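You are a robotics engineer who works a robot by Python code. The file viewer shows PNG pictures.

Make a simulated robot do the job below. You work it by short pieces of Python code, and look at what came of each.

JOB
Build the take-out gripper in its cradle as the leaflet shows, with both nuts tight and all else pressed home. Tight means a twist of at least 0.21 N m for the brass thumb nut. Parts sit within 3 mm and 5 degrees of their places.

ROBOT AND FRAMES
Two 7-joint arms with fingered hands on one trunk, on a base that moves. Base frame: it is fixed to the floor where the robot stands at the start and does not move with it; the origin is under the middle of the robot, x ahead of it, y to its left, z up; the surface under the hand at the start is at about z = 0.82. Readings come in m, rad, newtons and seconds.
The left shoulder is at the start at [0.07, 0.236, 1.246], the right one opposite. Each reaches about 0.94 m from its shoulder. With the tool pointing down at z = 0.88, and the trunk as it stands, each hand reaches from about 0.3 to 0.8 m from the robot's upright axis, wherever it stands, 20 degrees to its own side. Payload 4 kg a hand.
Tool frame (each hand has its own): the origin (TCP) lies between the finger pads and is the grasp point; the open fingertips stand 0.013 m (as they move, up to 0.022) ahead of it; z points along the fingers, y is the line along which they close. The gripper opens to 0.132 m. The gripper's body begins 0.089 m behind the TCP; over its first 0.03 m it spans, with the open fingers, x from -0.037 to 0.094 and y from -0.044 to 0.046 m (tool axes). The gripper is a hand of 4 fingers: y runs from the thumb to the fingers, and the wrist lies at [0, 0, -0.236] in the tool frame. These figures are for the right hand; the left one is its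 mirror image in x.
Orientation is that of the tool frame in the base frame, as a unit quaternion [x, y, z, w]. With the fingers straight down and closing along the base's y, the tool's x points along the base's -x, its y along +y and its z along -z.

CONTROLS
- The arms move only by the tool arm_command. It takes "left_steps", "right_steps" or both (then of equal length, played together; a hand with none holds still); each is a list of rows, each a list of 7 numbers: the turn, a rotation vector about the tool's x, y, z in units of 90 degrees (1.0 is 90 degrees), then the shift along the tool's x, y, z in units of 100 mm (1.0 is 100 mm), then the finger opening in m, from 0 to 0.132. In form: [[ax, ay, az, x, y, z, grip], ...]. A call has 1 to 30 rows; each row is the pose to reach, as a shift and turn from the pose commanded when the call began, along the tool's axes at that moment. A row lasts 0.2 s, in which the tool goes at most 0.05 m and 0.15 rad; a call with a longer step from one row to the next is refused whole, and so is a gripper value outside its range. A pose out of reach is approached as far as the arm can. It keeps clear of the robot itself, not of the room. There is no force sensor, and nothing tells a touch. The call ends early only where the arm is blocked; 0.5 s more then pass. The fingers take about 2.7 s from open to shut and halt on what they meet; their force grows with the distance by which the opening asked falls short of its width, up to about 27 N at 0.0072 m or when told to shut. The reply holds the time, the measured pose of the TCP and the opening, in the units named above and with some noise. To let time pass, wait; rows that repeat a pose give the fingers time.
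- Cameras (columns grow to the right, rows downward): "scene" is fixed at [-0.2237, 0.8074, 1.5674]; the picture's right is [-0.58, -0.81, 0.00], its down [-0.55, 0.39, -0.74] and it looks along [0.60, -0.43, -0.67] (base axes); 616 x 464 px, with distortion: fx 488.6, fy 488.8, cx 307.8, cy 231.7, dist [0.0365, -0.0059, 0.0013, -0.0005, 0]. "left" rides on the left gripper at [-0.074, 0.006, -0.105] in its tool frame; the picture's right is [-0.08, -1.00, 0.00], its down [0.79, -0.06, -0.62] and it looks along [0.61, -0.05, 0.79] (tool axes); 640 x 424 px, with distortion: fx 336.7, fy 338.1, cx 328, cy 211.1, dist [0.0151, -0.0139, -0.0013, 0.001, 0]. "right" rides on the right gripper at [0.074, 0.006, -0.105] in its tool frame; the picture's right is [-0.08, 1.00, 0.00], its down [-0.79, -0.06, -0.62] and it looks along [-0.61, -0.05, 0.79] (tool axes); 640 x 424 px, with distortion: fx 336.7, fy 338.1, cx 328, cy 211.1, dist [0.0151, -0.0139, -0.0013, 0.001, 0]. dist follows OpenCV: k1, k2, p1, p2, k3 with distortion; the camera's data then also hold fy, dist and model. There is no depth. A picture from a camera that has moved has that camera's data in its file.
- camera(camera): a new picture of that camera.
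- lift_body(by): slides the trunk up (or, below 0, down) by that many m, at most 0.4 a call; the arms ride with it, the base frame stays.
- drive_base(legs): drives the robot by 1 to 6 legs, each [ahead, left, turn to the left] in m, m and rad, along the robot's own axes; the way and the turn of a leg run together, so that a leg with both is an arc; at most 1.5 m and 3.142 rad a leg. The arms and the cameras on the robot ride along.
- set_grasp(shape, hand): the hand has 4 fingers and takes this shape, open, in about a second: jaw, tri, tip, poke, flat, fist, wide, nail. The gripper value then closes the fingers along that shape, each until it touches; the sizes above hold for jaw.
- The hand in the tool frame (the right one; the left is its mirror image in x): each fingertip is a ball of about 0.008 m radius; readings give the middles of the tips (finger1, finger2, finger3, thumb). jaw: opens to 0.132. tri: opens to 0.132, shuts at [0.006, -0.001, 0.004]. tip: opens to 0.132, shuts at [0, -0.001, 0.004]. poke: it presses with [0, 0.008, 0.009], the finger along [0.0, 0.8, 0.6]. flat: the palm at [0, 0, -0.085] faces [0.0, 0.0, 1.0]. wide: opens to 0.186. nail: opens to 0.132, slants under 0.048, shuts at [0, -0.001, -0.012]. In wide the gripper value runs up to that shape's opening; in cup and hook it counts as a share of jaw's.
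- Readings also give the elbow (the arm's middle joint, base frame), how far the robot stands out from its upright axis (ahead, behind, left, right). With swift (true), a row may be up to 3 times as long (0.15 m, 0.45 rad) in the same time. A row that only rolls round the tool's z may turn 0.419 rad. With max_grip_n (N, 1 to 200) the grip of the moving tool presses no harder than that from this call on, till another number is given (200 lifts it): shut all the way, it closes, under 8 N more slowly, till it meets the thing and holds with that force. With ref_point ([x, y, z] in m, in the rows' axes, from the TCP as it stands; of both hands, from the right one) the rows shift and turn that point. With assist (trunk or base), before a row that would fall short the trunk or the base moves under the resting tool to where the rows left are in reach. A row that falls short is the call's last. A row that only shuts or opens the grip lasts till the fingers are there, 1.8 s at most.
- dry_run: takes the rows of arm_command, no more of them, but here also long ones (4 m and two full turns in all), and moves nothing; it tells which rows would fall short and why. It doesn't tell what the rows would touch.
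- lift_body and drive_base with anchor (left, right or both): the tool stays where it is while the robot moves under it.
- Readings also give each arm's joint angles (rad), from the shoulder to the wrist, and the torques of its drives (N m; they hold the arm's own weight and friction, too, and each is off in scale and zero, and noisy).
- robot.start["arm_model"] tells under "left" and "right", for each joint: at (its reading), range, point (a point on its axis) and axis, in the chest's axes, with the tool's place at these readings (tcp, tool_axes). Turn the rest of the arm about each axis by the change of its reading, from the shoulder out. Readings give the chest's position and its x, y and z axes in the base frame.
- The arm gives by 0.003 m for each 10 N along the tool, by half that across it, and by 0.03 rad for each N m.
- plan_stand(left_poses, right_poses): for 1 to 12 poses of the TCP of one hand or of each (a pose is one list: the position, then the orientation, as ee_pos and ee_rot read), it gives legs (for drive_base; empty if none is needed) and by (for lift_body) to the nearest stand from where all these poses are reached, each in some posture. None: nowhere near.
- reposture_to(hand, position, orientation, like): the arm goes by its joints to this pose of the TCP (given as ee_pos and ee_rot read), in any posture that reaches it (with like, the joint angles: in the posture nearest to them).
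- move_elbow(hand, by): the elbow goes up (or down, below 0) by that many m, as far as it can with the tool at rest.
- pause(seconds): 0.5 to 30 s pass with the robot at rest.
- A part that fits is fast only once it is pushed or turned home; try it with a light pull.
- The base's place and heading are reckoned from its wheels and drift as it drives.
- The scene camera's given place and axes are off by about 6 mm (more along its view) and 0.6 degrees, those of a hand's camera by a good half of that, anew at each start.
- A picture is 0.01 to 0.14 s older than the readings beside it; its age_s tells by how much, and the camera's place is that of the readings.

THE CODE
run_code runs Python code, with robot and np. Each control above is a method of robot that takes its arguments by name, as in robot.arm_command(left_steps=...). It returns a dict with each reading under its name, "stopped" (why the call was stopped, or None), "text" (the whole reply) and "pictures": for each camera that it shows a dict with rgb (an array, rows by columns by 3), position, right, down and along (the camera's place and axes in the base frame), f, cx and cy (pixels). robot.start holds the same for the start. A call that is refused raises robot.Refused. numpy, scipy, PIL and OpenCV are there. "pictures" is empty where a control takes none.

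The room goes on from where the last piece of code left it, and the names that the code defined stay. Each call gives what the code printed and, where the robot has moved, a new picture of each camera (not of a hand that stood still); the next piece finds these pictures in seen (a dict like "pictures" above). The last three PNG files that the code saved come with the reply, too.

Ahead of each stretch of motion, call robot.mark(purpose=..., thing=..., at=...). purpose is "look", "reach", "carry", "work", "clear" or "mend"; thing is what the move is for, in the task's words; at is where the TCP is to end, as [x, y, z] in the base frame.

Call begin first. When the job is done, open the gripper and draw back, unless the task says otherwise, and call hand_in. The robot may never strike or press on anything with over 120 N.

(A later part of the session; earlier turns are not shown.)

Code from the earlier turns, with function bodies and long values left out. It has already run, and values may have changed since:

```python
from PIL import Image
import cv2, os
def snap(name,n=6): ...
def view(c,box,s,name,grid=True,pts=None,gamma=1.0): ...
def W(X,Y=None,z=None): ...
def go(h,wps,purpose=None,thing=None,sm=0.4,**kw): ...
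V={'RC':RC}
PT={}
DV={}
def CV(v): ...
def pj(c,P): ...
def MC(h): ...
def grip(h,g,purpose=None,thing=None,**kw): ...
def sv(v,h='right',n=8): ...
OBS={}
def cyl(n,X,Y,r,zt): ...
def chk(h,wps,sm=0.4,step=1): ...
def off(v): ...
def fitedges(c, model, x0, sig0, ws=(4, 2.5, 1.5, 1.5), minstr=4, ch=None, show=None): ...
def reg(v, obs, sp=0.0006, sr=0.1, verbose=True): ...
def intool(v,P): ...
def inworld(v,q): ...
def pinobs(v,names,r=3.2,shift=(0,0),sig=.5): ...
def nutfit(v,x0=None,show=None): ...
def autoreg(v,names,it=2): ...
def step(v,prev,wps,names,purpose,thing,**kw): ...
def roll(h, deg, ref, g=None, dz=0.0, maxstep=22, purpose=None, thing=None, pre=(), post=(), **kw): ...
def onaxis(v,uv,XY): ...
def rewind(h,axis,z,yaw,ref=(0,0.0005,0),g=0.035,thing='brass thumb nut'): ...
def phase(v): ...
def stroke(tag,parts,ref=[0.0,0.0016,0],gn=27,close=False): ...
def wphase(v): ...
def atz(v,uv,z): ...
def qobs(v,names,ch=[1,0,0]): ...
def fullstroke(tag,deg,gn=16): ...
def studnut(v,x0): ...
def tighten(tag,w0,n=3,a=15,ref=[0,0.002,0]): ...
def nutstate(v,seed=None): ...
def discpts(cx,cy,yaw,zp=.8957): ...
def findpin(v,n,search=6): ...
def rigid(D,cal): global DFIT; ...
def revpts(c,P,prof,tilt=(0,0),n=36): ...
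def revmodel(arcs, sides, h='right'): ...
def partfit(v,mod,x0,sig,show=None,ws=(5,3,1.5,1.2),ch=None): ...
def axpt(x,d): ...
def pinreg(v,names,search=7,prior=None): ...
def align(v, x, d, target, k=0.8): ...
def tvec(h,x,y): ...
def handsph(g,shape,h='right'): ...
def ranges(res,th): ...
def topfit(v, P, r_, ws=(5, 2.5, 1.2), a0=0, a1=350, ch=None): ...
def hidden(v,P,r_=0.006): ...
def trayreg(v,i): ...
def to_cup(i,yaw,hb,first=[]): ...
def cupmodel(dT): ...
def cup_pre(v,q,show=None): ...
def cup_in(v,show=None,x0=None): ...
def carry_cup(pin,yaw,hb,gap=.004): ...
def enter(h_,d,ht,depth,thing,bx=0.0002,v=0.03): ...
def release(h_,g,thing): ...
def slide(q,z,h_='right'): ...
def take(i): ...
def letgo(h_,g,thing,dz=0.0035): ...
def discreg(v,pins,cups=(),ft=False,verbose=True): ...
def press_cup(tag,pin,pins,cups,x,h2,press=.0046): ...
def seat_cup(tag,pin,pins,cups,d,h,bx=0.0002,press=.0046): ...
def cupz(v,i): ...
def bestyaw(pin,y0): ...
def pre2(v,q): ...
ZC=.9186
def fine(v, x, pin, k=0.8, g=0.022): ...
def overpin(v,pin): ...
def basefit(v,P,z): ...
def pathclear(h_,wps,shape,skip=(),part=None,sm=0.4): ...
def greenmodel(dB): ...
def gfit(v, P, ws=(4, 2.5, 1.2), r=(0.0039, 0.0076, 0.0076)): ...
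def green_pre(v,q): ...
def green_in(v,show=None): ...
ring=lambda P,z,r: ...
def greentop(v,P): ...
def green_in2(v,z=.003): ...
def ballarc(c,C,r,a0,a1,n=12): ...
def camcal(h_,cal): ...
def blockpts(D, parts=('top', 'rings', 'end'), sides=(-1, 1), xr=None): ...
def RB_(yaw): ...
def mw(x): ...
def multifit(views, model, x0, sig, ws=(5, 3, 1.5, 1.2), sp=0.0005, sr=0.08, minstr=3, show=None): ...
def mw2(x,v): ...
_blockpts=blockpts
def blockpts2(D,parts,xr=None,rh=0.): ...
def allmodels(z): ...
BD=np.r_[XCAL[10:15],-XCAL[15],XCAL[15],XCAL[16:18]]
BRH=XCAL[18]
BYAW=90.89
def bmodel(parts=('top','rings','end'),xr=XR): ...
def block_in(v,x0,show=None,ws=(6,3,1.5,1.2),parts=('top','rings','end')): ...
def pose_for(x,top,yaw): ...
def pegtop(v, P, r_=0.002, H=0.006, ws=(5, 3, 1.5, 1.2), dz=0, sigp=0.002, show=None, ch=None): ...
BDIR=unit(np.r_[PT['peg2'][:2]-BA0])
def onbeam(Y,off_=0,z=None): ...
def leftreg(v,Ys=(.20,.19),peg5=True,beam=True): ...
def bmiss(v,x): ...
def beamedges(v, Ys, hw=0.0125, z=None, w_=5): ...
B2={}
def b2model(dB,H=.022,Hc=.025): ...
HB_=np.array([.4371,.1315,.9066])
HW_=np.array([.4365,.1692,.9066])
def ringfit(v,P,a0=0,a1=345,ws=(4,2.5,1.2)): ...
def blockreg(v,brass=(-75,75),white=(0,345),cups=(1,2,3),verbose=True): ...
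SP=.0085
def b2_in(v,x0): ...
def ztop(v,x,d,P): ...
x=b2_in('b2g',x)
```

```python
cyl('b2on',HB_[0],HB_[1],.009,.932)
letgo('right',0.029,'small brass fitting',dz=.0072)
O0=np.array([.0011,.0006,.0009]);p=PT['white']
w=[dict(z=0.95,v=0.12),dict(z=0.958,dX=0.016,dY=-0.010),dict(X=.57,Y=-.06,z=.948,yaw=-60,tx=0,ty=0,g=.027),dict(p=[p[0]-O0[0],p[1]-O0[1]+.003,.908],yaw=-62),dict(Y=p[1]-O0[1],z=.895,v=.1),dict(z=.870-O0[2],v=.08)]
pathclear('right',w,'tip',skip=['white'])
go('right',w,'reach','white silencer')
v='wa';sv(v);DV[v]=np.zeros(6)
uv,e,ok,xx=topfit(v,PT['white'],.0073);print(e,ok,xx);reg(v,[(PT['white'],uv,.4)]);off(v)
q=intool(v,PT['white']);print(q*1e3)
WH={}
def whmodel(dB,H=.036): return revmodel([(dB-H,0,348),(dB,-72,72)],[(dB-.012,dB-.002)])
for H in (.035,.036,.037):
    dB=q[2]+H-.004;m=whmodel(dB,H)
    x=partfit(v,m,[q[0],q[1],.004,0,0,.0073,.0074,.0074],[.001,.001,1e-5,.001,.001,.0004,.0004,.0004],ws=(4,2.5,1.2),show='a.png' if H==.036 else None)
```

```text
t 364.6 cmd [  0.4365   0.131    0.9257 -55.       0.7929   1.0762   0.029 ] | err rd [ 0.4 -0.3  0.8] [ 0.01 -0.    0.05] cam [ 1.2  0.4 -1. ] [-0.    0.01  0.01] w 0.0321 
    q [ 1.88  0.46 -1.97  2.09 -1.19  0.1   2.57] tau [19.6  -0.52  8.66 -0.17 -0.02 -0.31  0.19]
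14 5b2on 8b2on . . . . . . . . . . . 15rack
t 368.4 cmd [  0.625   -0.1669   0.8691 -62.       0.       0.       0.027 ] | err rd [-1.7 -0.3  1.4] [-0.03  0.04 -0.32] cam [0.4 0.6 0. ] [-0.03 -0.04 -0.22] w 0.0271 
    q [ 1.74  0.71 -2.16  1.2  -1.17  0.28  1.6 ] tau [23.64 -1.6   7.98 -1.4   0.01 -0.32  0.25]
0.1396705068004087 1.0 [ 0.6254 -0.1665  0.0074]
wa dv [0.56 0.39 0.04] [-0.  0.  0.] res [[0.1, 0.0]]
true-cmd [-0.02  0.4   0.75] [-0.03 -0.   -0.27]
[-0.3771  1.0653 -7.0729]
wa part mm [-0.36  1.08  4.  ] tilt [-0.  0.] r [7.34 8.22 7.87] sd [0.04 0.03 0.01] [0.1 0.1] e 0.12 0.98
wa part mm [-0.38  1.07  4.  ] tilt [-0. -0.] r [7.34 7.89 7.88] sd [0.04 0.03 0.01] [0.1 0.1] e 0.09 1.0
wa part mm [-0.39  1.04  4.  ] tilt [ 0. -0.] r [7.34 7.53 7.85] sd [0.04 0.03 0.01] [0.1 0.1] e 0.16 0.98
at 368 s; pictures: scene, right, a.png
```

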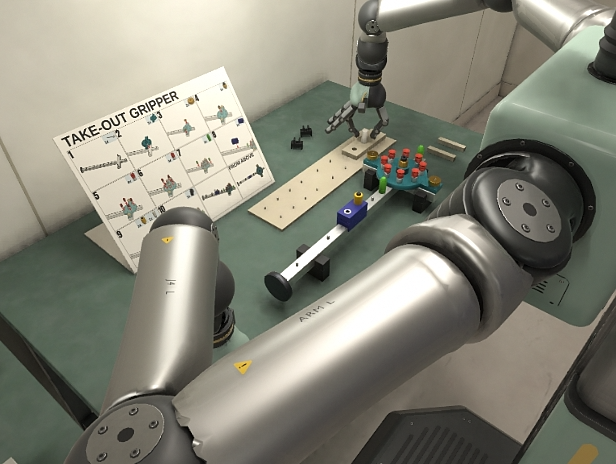

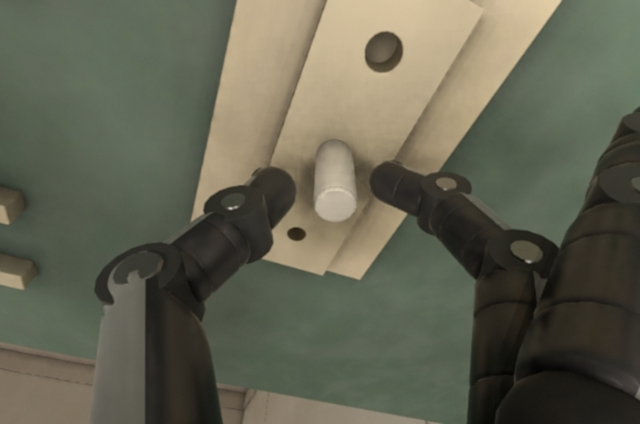

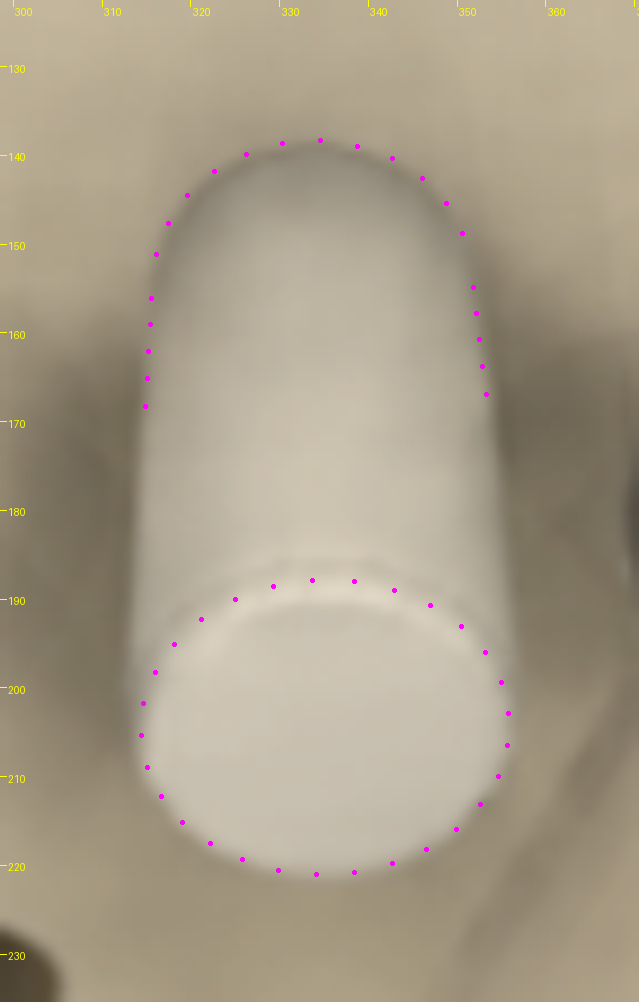

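```python
go('right',[dict(tvec('right',-0.0003,0.0013),g=0.022,T=.1)],'reach','white silencer',sm=.1)
v='wb';sv(v);DV[v]=np.zeros(6)
uv,e,ok,xx=topfit(v,PT['white'],.0073);reg(v,[(PT['white'],uv,.4)]);off(v);q=intool(v,PT['white']);print(q*1e3)
H=.036;dB=q[2]+H-.004;m=whmodel(dB,H)
x=partfit(v,m,[q[0],q[1],.004,0,0,.00734,.00789,.00788],[.001,.001,1e-5,.001,.001,1e-6,1e-6,1e-6],ws=(4,2.5,1.2));WH.update(dB=dB,m=m,x0=x)
grip('right',0.006,'reach','white silencer',max_grip_n=18);OBS.pop('white')
O0=np.array([.0011,.0011,-.0004]);p=HW_
w=[dict(dz=.014,v=.05),dict(z=.925,v=.16),dict(X=.605,Y=-.11,z=.962),dict(X=.53,Y=.10,z=.972),dict(X=p[0]-O0[0]+.012,Y=p[1]-O0[1]-.002,z=.97,yaw=-62),dict(X=p[0]-O0[0],Y=p[1]-O0[1],z=.963,v=.1),dict(z=.9066+.005+.0085+.0285-O0[2],v=.06)]
pathclear('right',w,'tip',part=(.008,.037));chk('right',w)
go('right',w,'carry','white silencer')
def wh_in(v,x0,show=None): return partfit(v,WH['m'],x0,[.001,.003,.0006,.1,.1,1e-6,1e-6,1e-6],ws=(7,4,2.5,1.2),show=show)
sv('wc');x=wh_in('wc',WH['x0'],'b.png')
view(V['wc'],[270,90,400,290],6,'a.png',gamma=.8)
```

```text
t 369.3 cmd [  0.6263  -0.1666   0.8691 -62.       0.       0.       0.022 ] | err rd [-0.1  0.   2.5] [-0.03  0.04 -0.32] cam [-0.5  0.8  1.1] [-0.07  0.04 -0.25] w 0.0205 
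    q [ 1.74  0.71 -2.16  1.19 -1.17  0.29  1.6 ] tau [22.63 -1.58  7.41 -1.46  0.02 -0.38  0.21]
wb dv [ 0.2   0.76 -0.3 ] [-0.  0.  0.] res [[0.1, -0.1]]
true-cmd [0.06 1.13 1.51] [-0.05  0.04 -0.29]
[-0.6878 -0.6419 -6.3114]
wb part mm [-0.71 -0.68  4.  ] tilt [0. 0.] r [7.34 7.89 7.88] sd [0.04 0.04 0.01] [0.1 0.1] e 0.2 0.96
t 370.6 cmd [  0.6263  -0.1666   0.8691 -62.       0.       0.       0.006 ] | err rd [-0.2 -0.2  2.5] [-0.03  0.04 -0.32] cam [-0.5  0.7  1.1] [-0.1   0.05 -0.25] w 0.0124 
    q [ 1.74  0.71 -2.16  1.19 -1.17  0.29  1.6 ] tau [23.73 -2.19  8.05 -1.55  0.03 -0.29  0.15]
16 -6part-rack 3part-rack . . . . . . . . . . 15part-b2on . 8part-block 5part-block
16 rows: every row is in reach
t 374.8 cmd [  0.4354   0.1681   0.949  -62.       0.       0.       0.006 ] | err rd [0.3 0.3 0.5] [-0.03  0.04 -0.32] cam [0.5 1.3 0.8] [-0.04 -0.05 -0.38] w 0.0123 
    q [ 1.95  0.33 -1.95  2.04 -1.19  0.21  2.77] tau [19.65  0.34  8.45 -0.64 -0.04 -0.36  0.12]
wc part mm [-0.59  0.8   2.43] tilt [ 2.7 -0. ] r [7.34 7.89 7.88] sd [0.23 0.04 0.33] [0.2 0.2] e 0.22 0.98
at 375 s; pictures: scene, right, b.png, a.png
```

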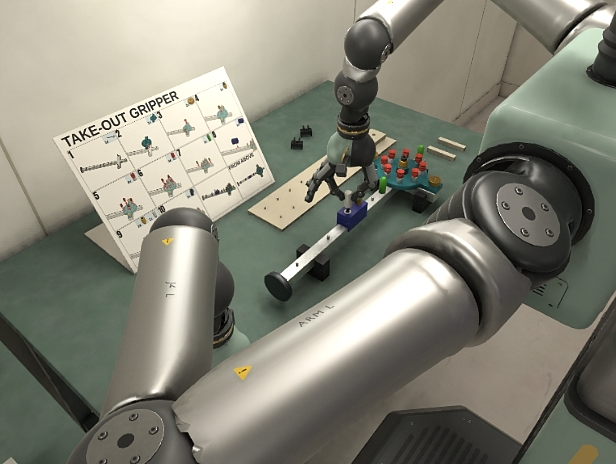

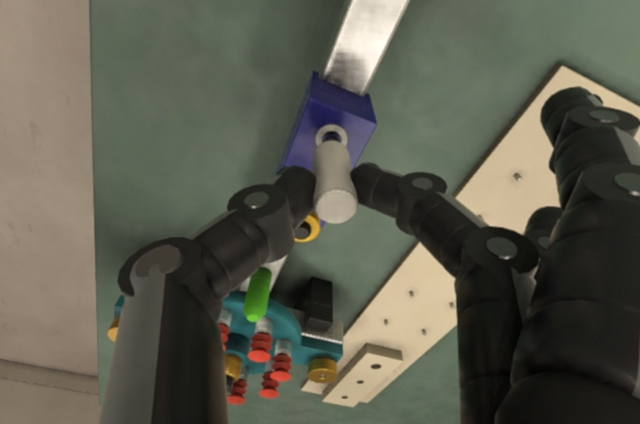

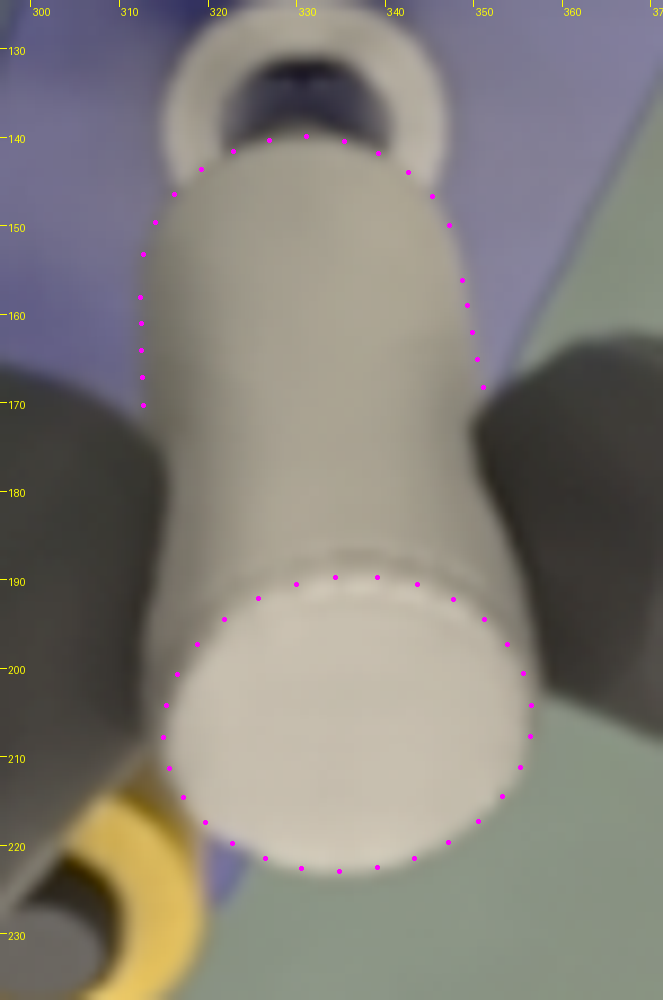

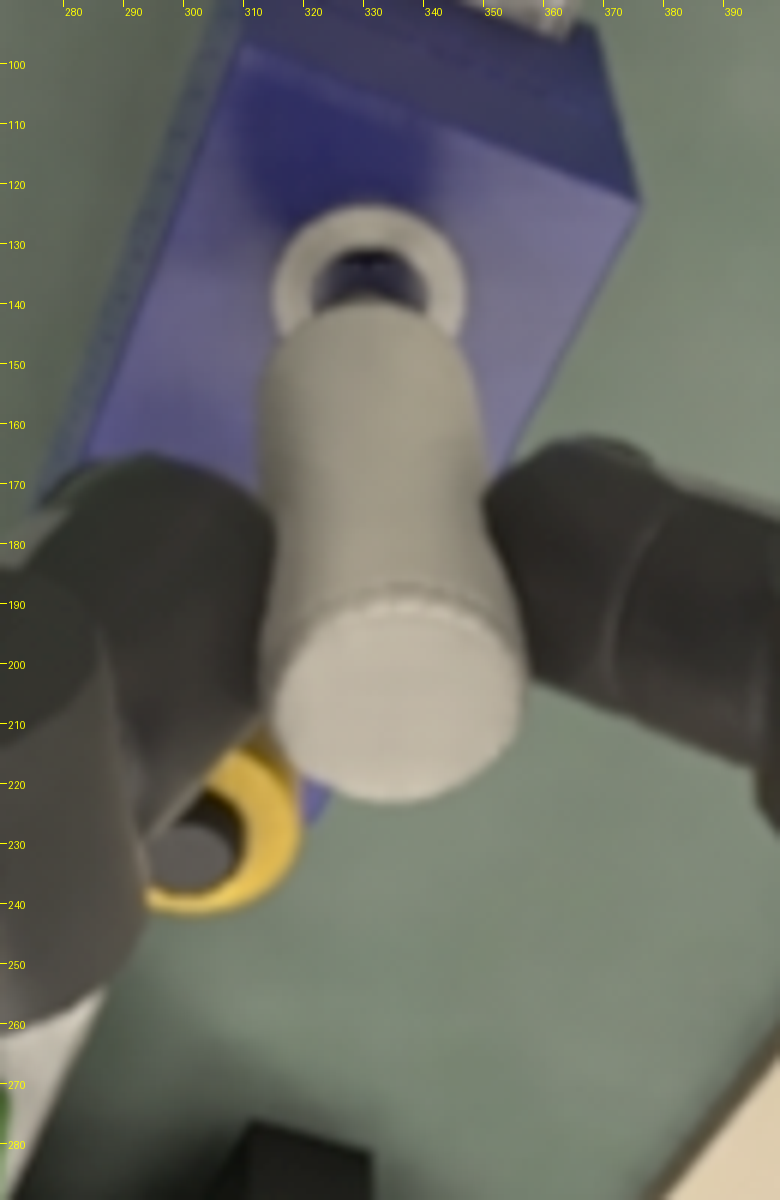

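```python
o=blockreg('wc',brass=None,white=(-85,85))
d,h=align('wc',x,WH['dB']+SP,HW_,k=.8);print(d,h)
enter('right',d,h,0.0035,'white silencer',bx=0.0001)
sv('wd');x=wh_in('wd',x)
def blockreg2(v,cups=(1,2,3)):
    # cups, plus the block's near top edge and side edges
    DV[v]=np.zeros(6);ctr=(HB_+HW_)/2-[0,0,BRH];R_=RB_(BYAW)
    P,T=_blockpts(BD,('top','near'),xr={1:[(-.47,-.3,5)],-1:[(-.47,-.3,5)]});keep=P[:,0]<0;P=W(ctr)+R_.apply(P[keep]);T=R_.apply(T[keep])
    for k in range(2):
        obs=[]
        for i in cups:
            Pc=np.r_[PT['Q%d'%i][:2],ZC];uv,e,ok,xx=topfit(v,Pc,.0085)
            if e<.4 and ok>.7: obs.append((Pc,uv,.6))
        c=dict(CV(v));c['rgb']=V[v]['rgb']
        xx,sd,e,ok=fitedges(c,lambda z:(P+W([z[0],z[1],0]),T),[0,0],[.002,.002],ws=(4,2,1.2),minstr=2);print(' edge',(xx*1e3).round(2),round(e,2),ok)
        Pe=ctr+np.r_[BDIR*.03,0];obs.append((Pe,pj(c,Pe+[xx[0],xx[1],0]),.4))
        reg(v,obs,sp=.0008,verbose=k==1)
    return off(v)
blockreg2('wd');d,h=align('wd',x,WH['dB']+SP,HW_,k=.8)
view(V['wd'],[280,90,390,230],7,'a.png',gamma=.7)
```

```text
ring [0.4358 0.1688 0.0075 0.0044] 0.11 1.0
 ring [0.4364 0.1692 0.0075 0.0044] 0.11 1.0
wc dv [ 0.67  0.38 -0.45] [ 0.04  0.01 -0.04] res [[0.0, -0.2], [-0.1, -0.1], [-0.1, -0.1], [0.1, 0.1]]
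true-cmd [1.14 0.98 0.21] [-0.07  0.   -0.31]
tip [0.4361 0.168  0.9126] miss [ 0.38  1.22 -6.04] delta [-0.83  0.42  0.01] [-0.01  1.88  1.25]
{'dX': np.float64(-0.0008251528436032385), 'dY': np.float64(0.00041936395977615337), 'dtx': np.float64(1.8823719796399931), 'dty': np.float64(1.2507812543558119)} 0.0060372362103644495
t 376.1 cmd [  0.4345   0.1686   0.9395 -62.       1.8824   1.2508   0.006 ] | err rd [0.1 1.3 0. ] [ 0.08 -0.22 -0.08] cam [ 0.5  2.7 -0.6] [-0.13 -0.09 -0.05] w 0.0121 
    q [ 1.93  0.35 -1.96  2.07 -1.17  0.14  2.78] tau [19.06 -0.34  8.27 -1.34  0.12 -0.47  0.06]
wd part mm [0.5  0.88 1.67] tilt [3.4 2.4] r [7.34 7.89 7.88] sd [0.29 0.05 0.44] [0.2 0.3] e 0.36 0.94
 edge [-0.92 -0.39] 0.19 0.8333333333333334
 edge [-0.05 -0.02] 0.19 0.8333333333333334
wd dv [0.59 0.74 0.53] [-0.02 -0.02 -0.02] res [[0.1, 0.2], [-0.1, 0.1], [-0.1, -0.0], [0.1, -0.1]]
true-cmd [1.04 2.54 0.25] [-0.05 -0.14 -0.1 ]
tip [0.4348 0.173  0.9039] miss [ 1.74 -3.82  2.66] delta [ 0.57 -3.    0.04] [ 0.04  1.88 -1.32]
at 376 s; pictures: scene, right, a.png
```

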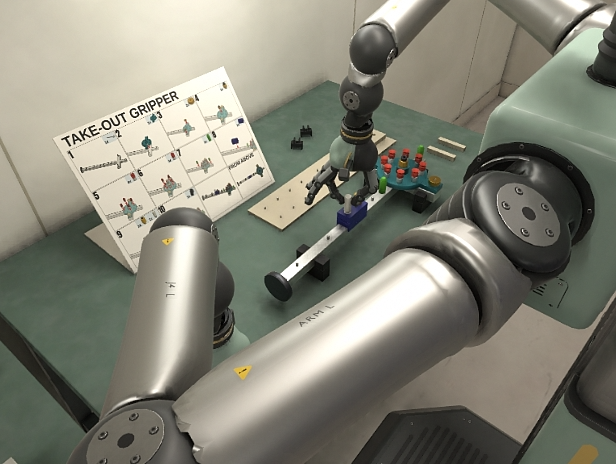

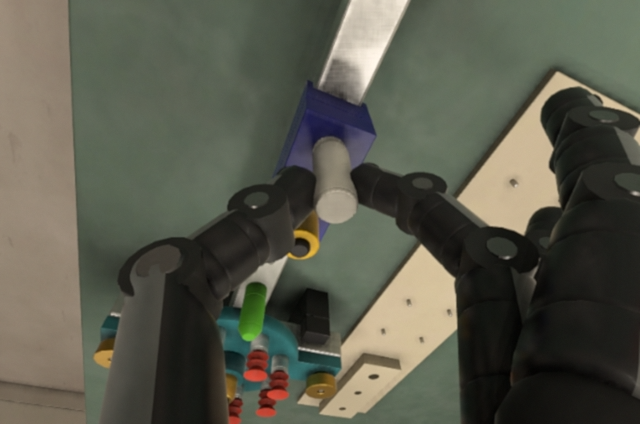

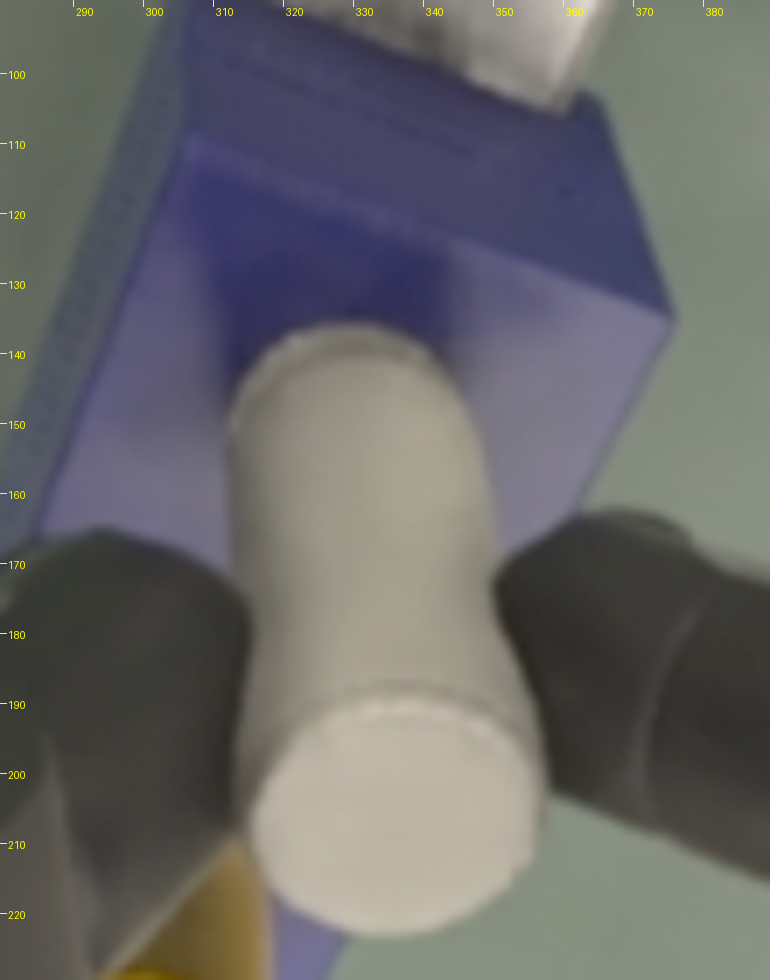

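```python
xw=wh_in('wc',WH['x0'])
x=partfit('wd',WH['m'],xw,[.0005,.001,.0003,.03,.03,1e-6,1e-6,1e-6],ws=(1.5,1.2))
d,h=align('wd',x,WH['dB']+SP,HW_,k=.8)
c=CV('wd');pts=ring(HW_,HW_[2],.0075)
view(V['wd'],[300,120,365,175],16,'a.png',gamma=.7,pts=pts)
```

```text
wc part mm [-0.59  0.8   2.43] tilt [ 2.7 -0. ] r [7.34 7.89 7.88] sd [0.23 0.04 0.33] [0.2 0.2] e 0.22 0.98
wd part mm [-0.61  0.83  2.43] tilt [ 3.2 -0.4] r [7.34 7.89 7.88] sd [0.15 0.04 0.21] [0.2 0.2] e 0.24 0.96
tip [0.4361 0.1706 0.9031] miss [ 0.38 -1.41  3.47] delta [-0.08 -1.78 -0.01] [-0.    0.73  0.58]
at 376 s; pictures: a.png
```

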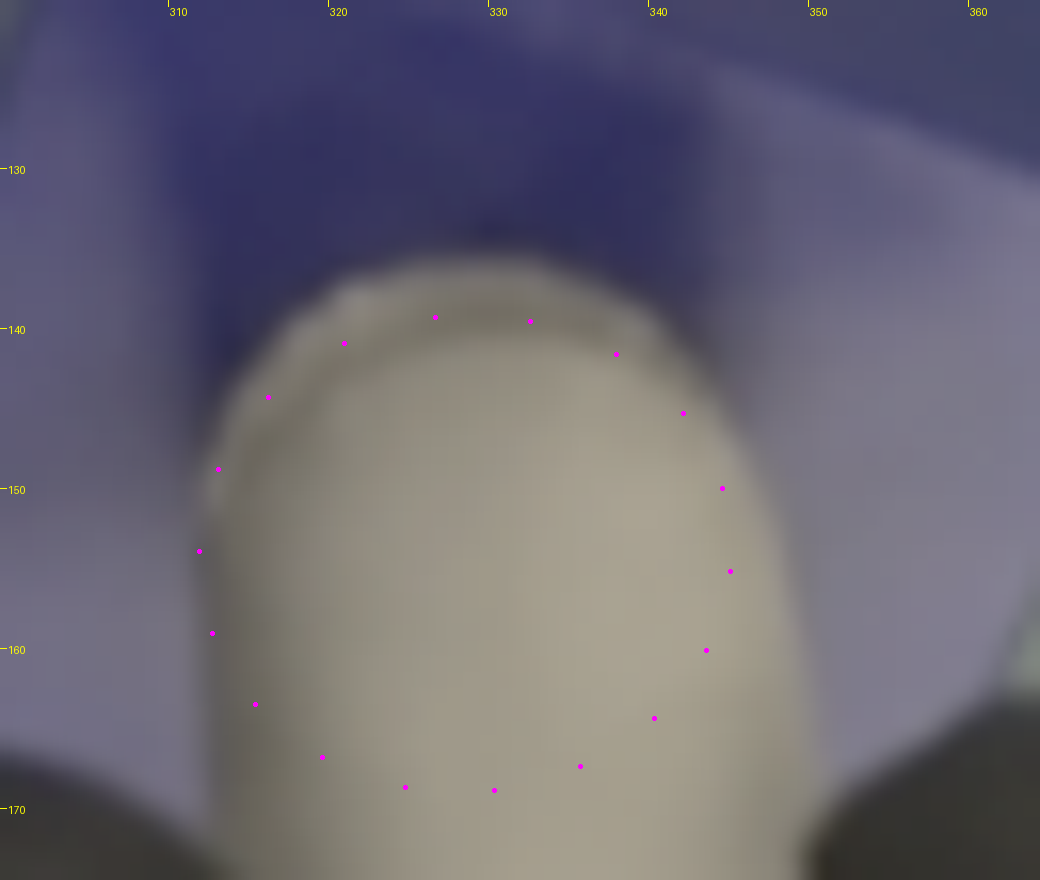

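```python
def rimreg(v,P,cups=(1,2,3)):
    DV[v]=np.zeros(6)
    for k in range(2):
        obs=[]
        for i in cups:
            Pc=np.r_[PT['Q%d'%i][:2],ZC];uv,e,ok,xx=topfit(v,Pc,.0085)
            if e<.4 and ok>.7: obs.append((Pc,uv,.6))
        uv,e,ok,xx=topfit(v,P,.00752,a0=-70,a1=45,ws=(5,2.5,1.2) if k==0 else (2,1.2));print(xx.round(4),e,ok);obs.append((P,uv,.4))
        reg(v,obs,sp=.0008,verbose=k==1)
    return off(v)
o=rimreg('wd',HW_);d,h=align('wd',x,WH['dB']+SP,HW_,k=.8)
c=CV('wd');view(V['wd'],[300,120,365,175],12,'a.png',gamma=.7,pts=ring(HW_,HW_[2],.0075))
```

```text
[0.4349 0.1707 0.0072] 0.11927529633657477 1.0
[0.4364 0.1693 0.0072] 0.11325871464496085 1.0
wd dv [ 1.79 -0.96  0.08] [ 0.04  0.01 -0.05] res [[-0.1, -0.3], [-0.1, -0.1], [-0.2, -0.1], [0.1, 0.3]]
true-cmd [ 1.76  0.6  -0.2 ] [-0.08 -0.15 -0.02]
tip [0.4368 0.1687 0.9027] miss [-0.33  0.49  3.92] delta [-0.8   0.15 -0.01] [-0.    0.74  0.52]
at 376 s; pictures: a.png
```

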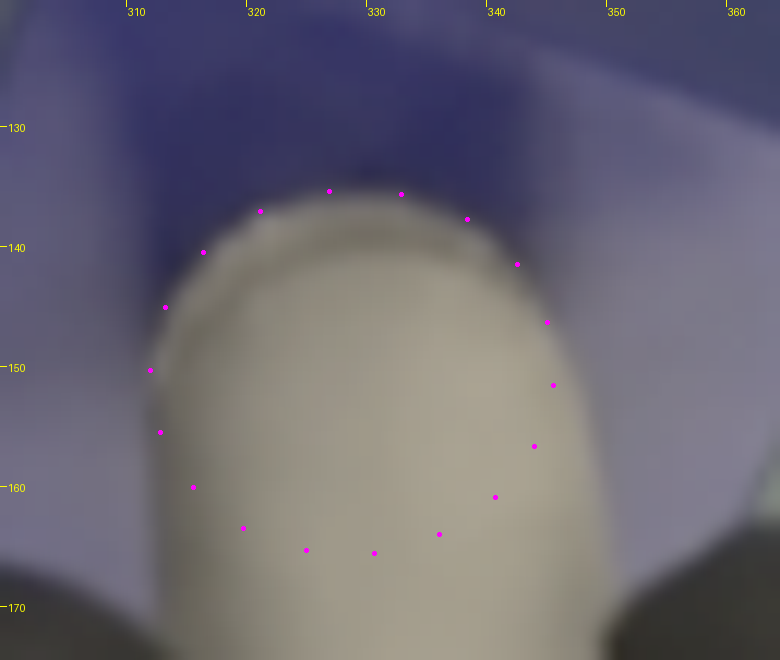

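```python
go('right',[dict(dz=-.002,dX=-.0005,dtx=.4,v=.02),dict(dz=-.008,v=.02)],'work','white silencer')
sv('we');x=partfit('we',WH['m'],x,[.001,.002,.0008,.05,.05,1e-6,1e-6,1e-6],ws=(4,2.5,1.2))
DV['we']=DV['wd'].copy();obs=[]
for i in (1,2,3):
    Pc=np.r_[PT['Q%d'%i][:2],ZC];uv,e,ok,xx=topfit('we',Pc,.0085);obs.append((Pc,uv,.6))
Pc=np.r_[HB_[:2],.9286];uv,e,ok,xx=topfit('we',Pc,.009,a0=-180,a1=-40);print(xx,e,ok)
obs.append((HW_,pj(CV('we'),inworld('we',axpt(x,WH['dB']))),50))
reg('we',obs,sp=.0008);off('we');align('we',x,WH['dB'],HW_)
ztop('we',x,WH['dB']-.036,HW_);ztop('we',x,WH['dB'],HW_)
view(V['we'],[280,100,390,260],7,'a.png',gamma=.7)
view(snap('scene',10),[325,175,385,230],18,'b.png')
```

```text
t 377.4 cmd [  0.434    0.1686   0.9295 -62.       2.2824   1.2508   0.006 ] | err rd [0.9 1.  5.1] [ 0.08  0.27 -0.06] cam [0.9 1.7 3.6] [-0.03  0.3  -0.13] w 0.0125 
    q [ 1.92  0.35 -1.96  2.07 -1.17  0.11  2.79] tau [15.65 -0.47  6.2  -1.25  0.43 -0.58  0.17]
we part mm [-0.86  0.92  1.65] tilt [ 3.2 -0.2] r [7.34 7.89 7.88] sd [0.22 0.04 0.32] [0.1 0.2] e 0.19 1.0
[0.4387 0.1296 0.0088] 0.1786167925997279 0.9666666666666667
we dv [-0.06  0.08 -0.17] [ 0.    0.   -0.01] res [[0.1, -0.1], [0.1, -0.0], [-0.2, 0.1], [0.6, 1.2]]
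true-cmd [0.85 1.44 4.18] [ 0.02  0.29 -0.09]
tip [0.4361 0.1695 0.9064] miss [ 0.42 -0.32  0.25] delta [ 0.35 -0.52 -0.  ] [-0.01  0.15  0.4 ]
on axis z 0.9415 off 0.05
on axis z 0.9055 off 0.2
at 377 s; pictures: scene, right, a.png, b.png
```

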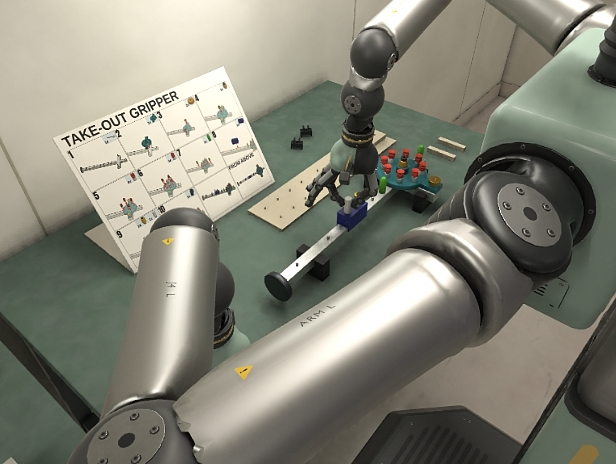

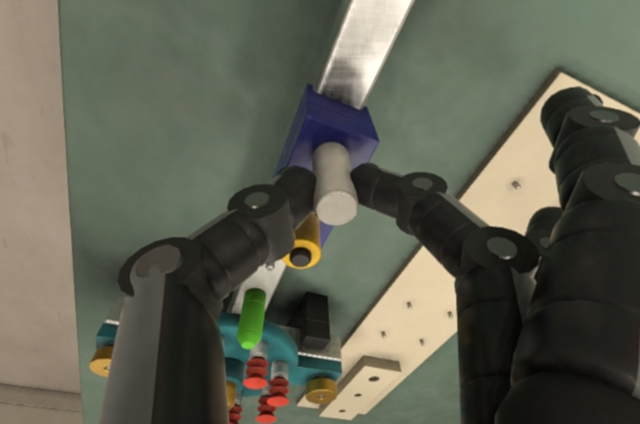

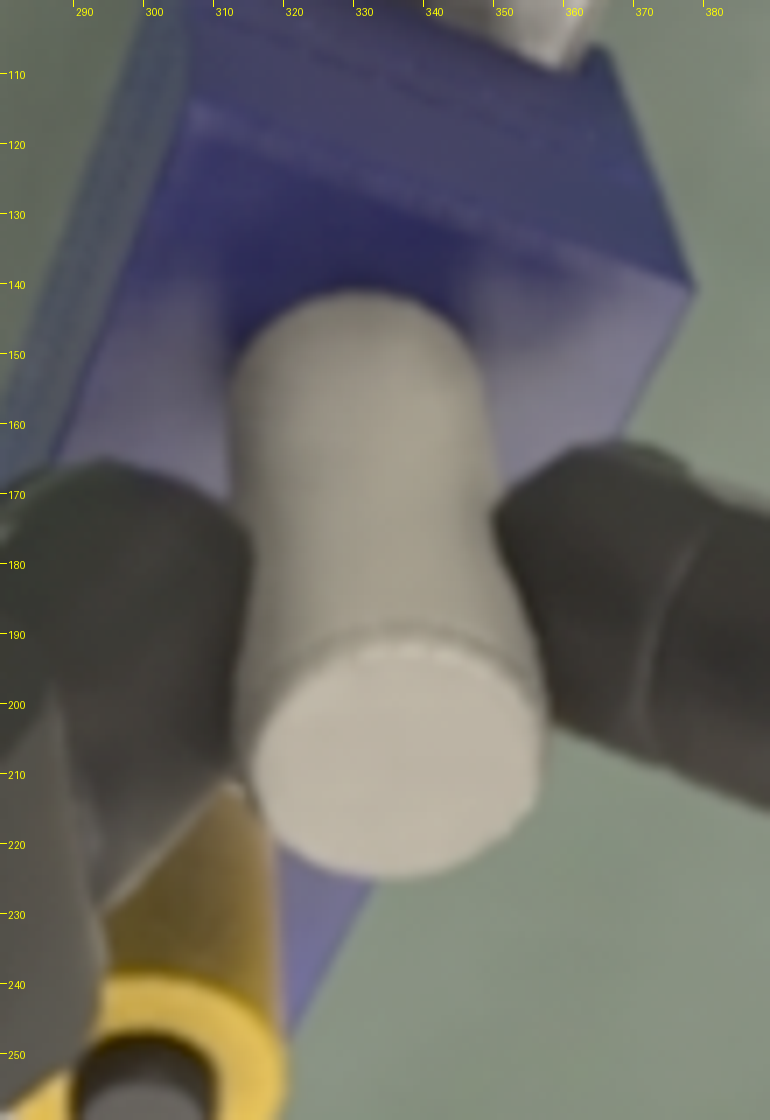

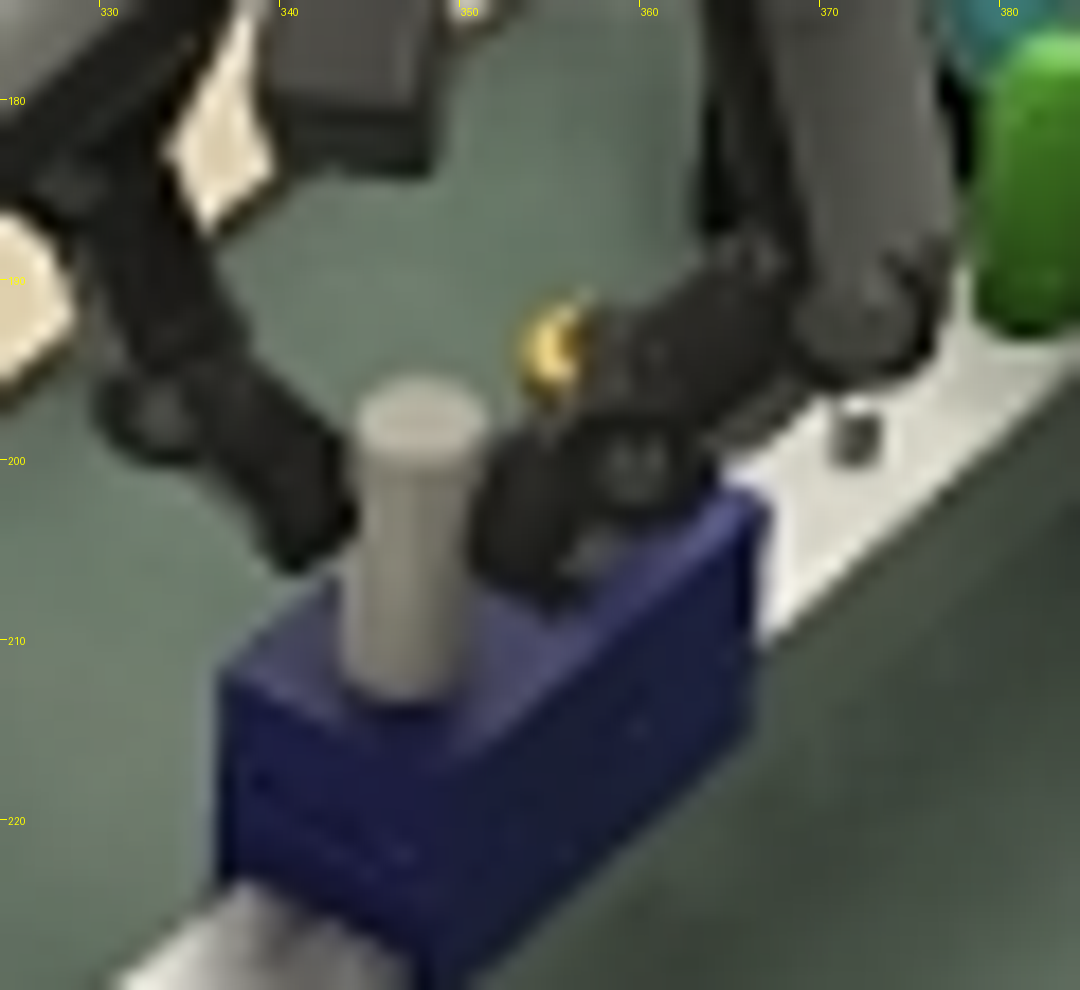

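```python
go('right',[dict(z=.9368,v=.03)],'work','white silencer')
sv('wf');x=partfit('wf',WH['m'],x,[.001,.002,.0008,.05,.05,1e-6,1e-6,1e-6],ws=(4,2.5,1.2))
discreg('wf',[],[1,2,3]);align('wf',x,WH['dB'],HW_);ztop('wf',x,WH['dB']-.036,HW_)
cyl('whon',HW_[0],HW_[1],.008,.943)
ims=[]
for v,box_ in (('c1e',[215,350,315,420]),('c2e',[15,340,115,410]),('c6c',[10,305,130,389]),('g2a',[540,95,640,215])):
    ims.append(view(V[v],box_,8 if v!='g2a' else 5,None,gamma=.45))
im=Image.new('RGB',(1800,1300))
for i,a_ in enumerate(ims): im.paste(a_,(980*(i%2),600*(i//2)))
im.save('a.png')
view(snap('scene',12),[282,118,322,156],26,'b.png',gamma=.5)
```

```text
t 378.5 cmd [  0.434    0.1686   0.9368 -62.       2.2824   1.2508   0.006 ] | err rd [ 0.6 -0.5 -0.7] [ 0.08  0.2  -0.15] cam [ 0.8  0.8 -0.2] [-0.04  0.16 -0.08] w 0.0123 
    q [ 1.92  0.35 -1.96  2.08 -1.17  0.12  2.79] tau [19.84 -0.86  9.46 -1.4   0.12 -0.42  0.07]
wf part mm [-0.72  0.81  2.58] tilt [3.1 0.5] r [7.34 7.89 7.88] sd [0.23 0.04 0.34] [0.2 0.2] e 0.22 0.98
cup 1 0.1 1.0 8.62
cup 2 0.1 1.0 8.61
cup 3 0.15 1.0 8.5
wf dv [ 0.4   0.41 -0.36] [0.02 0.   0.02] res [[0.3, -0.2], [0.1, -0.0], [-0.1, 0.0]]
true-cmd [ 1.18  0.45 -0.82] [ 0.04  0.18 -0.1 ]
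tip [0.4361 0.1689 0.9078] miss [ 0.36  0.29 -1.16] delta [ 0.16  0.34 -0.01] [ 0.01  0.4  -0.1 ]
on axis z 0.9441 off 0.22
at 379 s; pictures: scene, a.png, b.png
```

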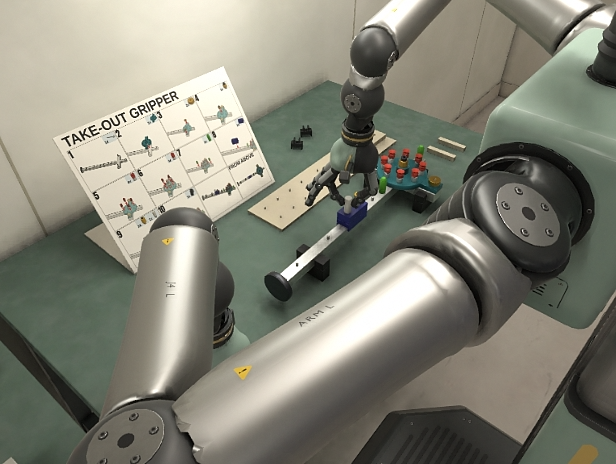

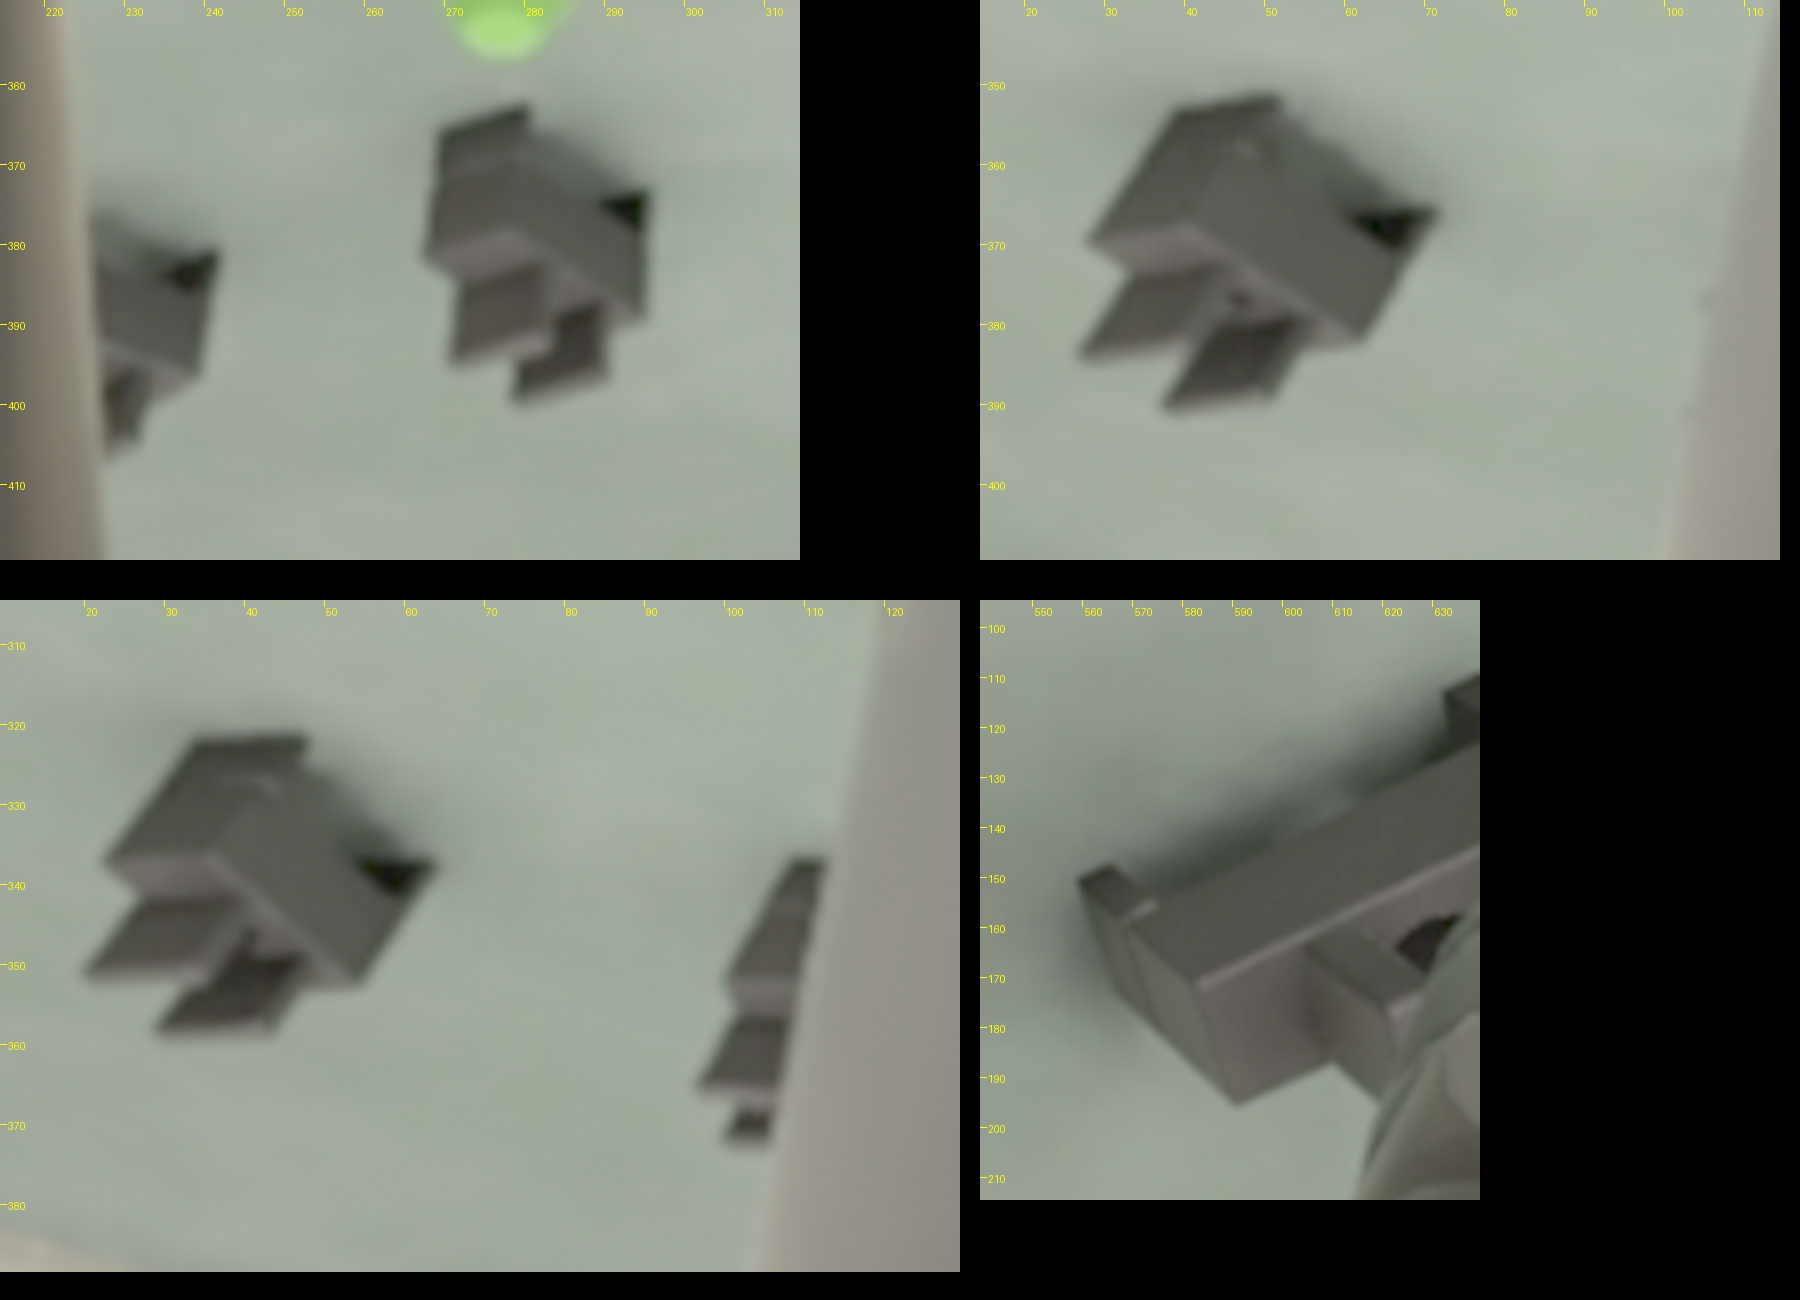

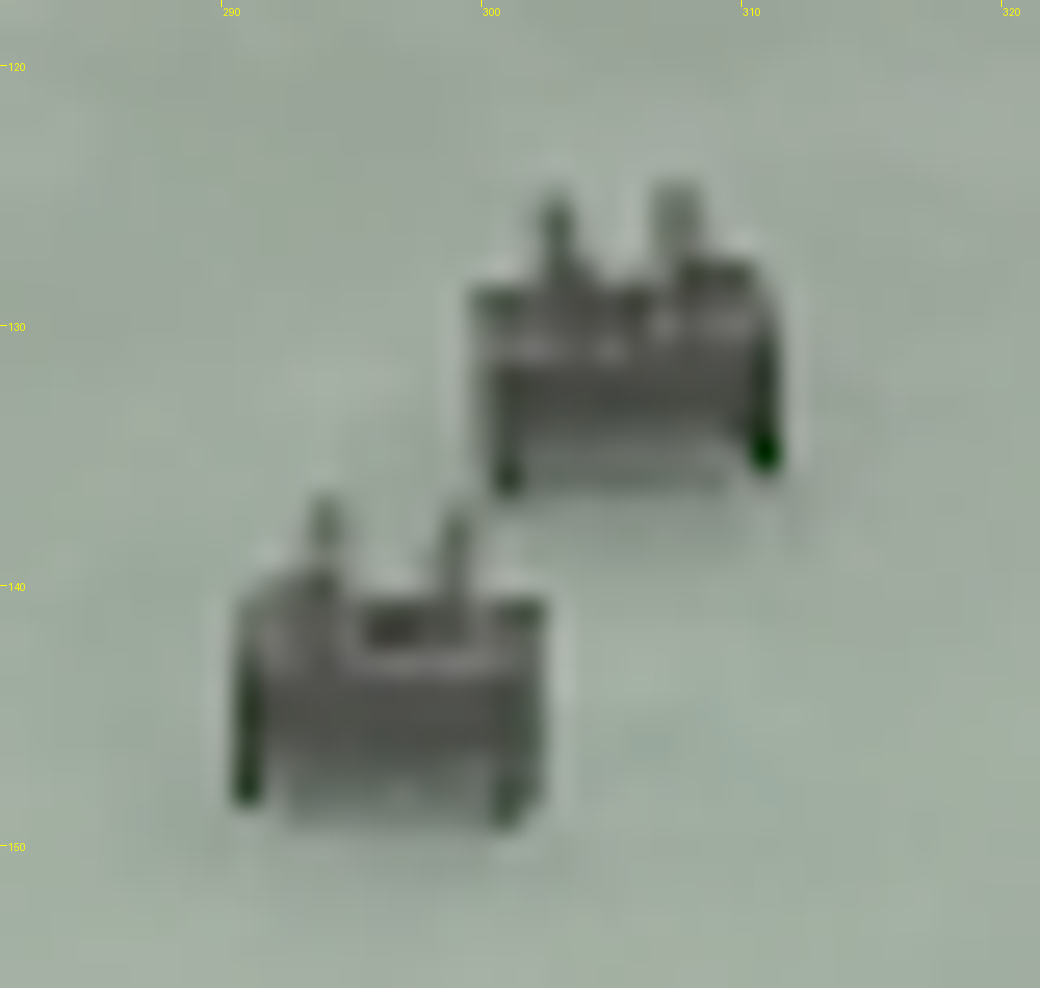

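```python
def corner(v,uv,hw=4):
    g=cv2.cvtColor(V[v]['rgb'],cv2.COLOR_RGB2GRAY).astype(np.float32);return cv2.cornerSubPix(g,np.array([[uv]],np.float32),(hw,hw),(-1,-1),(3,40,.01))[0,0]
import cv2
A=view(V['we'],[280,80,390,275],5,None,gamma=.7);B=view(V['wf'],[280,80,390,275],5,None,gamma=.7)
im=Image.new('RGB',(1110,975));im.paste(A,(0,0));im.paste(B,(560,0));im.save('a.png')
def nearreg(v):
    DV[v]=np.zeros(6);ctr=(HB_+HW_)/2-[0,0,BRH];R_=RB_(BYAW)
    for k in range(2):
        obs=[]
        for i in (1,2,3):
            Pc=np.r_[PT['Q%d'%i][:2],ZC];uv,e,ok,xx=topfit(v,Pc,.0085)
            if e<.4 and ok>.7: obs.append((Pc,uv,.6))
        Pc=np.r_[HB_[:2],.9288];uv,e,ok,xx=topfit(v,Pc,.009,a0=20,a1=200);obs.append((Pc,uv,.4));print(xx.round(4),round(e,2),ok)
        reg(v,obs,sp=.0008,verbose=k==1)
    return off(v)
for v in ('we','wf'):
    nearreg(v);xx=partfit(v,WH['m'],x,[.001,.002,.0008,.05,.05,1e-6,1e-6,1e-6],ws=(4,2.5,1.2));align(v,xx,WH['dB'],HW_);ztop(v,xx,WH['dB']-.036,HW_);ztop(v,xx,WH['dB'],HW_)
```

```text
[0.4355 0.1318 0.0091] 0.61 0.5666666666666667
[0.4358 0.1333 0.0111] 0.39 0.6666666666666666
we dv [ 2.95 -1.19 -0.05] [ 0.18  0.08 -0.4 ] res [[-1.0, -1.1], [-0.5, -0.7], [-0.5, -0.2], [0.6, 0.7]]
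true-cmd [ 3.43 -0.57  4.3 ] [-0.38  0.26  0.08]
we part mm [-0.89  0.91  1.69] tilt [ 3.2 -0.2] r [7.34 7.89 7.88] sd [0.23 0.04 0.32] [0.1 0.2] e 0.2 1.0
tip [0.4387 0.1676 0.9064] miss [-2.15  1.62  0.16] delta [-2.24  1.51 -0.  ] [-0.    0.17  0.24]
on axis z 0.9455 off 1.29
on axis z 0.9108 off 1.09
[0.439 0.131 0.009] 0.51 0.7
[0.4374 0.1315 0.0089] 0.55 0.7
wf dv [-1.39 -0.31 -0.56] [-0.01 -0.02  0.4 ] res [[1.3, 0.0], [0.8, 0.2], [0.3, 0.1], [-0.9, -0.2]]
true-cmd [-0.74  0.22 -1.02] [ 0.41  0.19 -0.12]
wf part mm [-0.78  0.8   2.65] tilt [3.1 0.5] r [7.34 7.89 7.88] sd [0.21 0.04 0.31] [0.1 0.2] e 0.22 0.98
tip [0.4342 0.1686 0.9075] miss [ 2.25  0.58 -0.88] delta [ 2.05  0.62 -0.01] [ 0.01  0.41 -0.07]
on axis z 0.943 off 1.99
on axis z 0.9064 off 2.25
at 379 s; pictures: a.png
```

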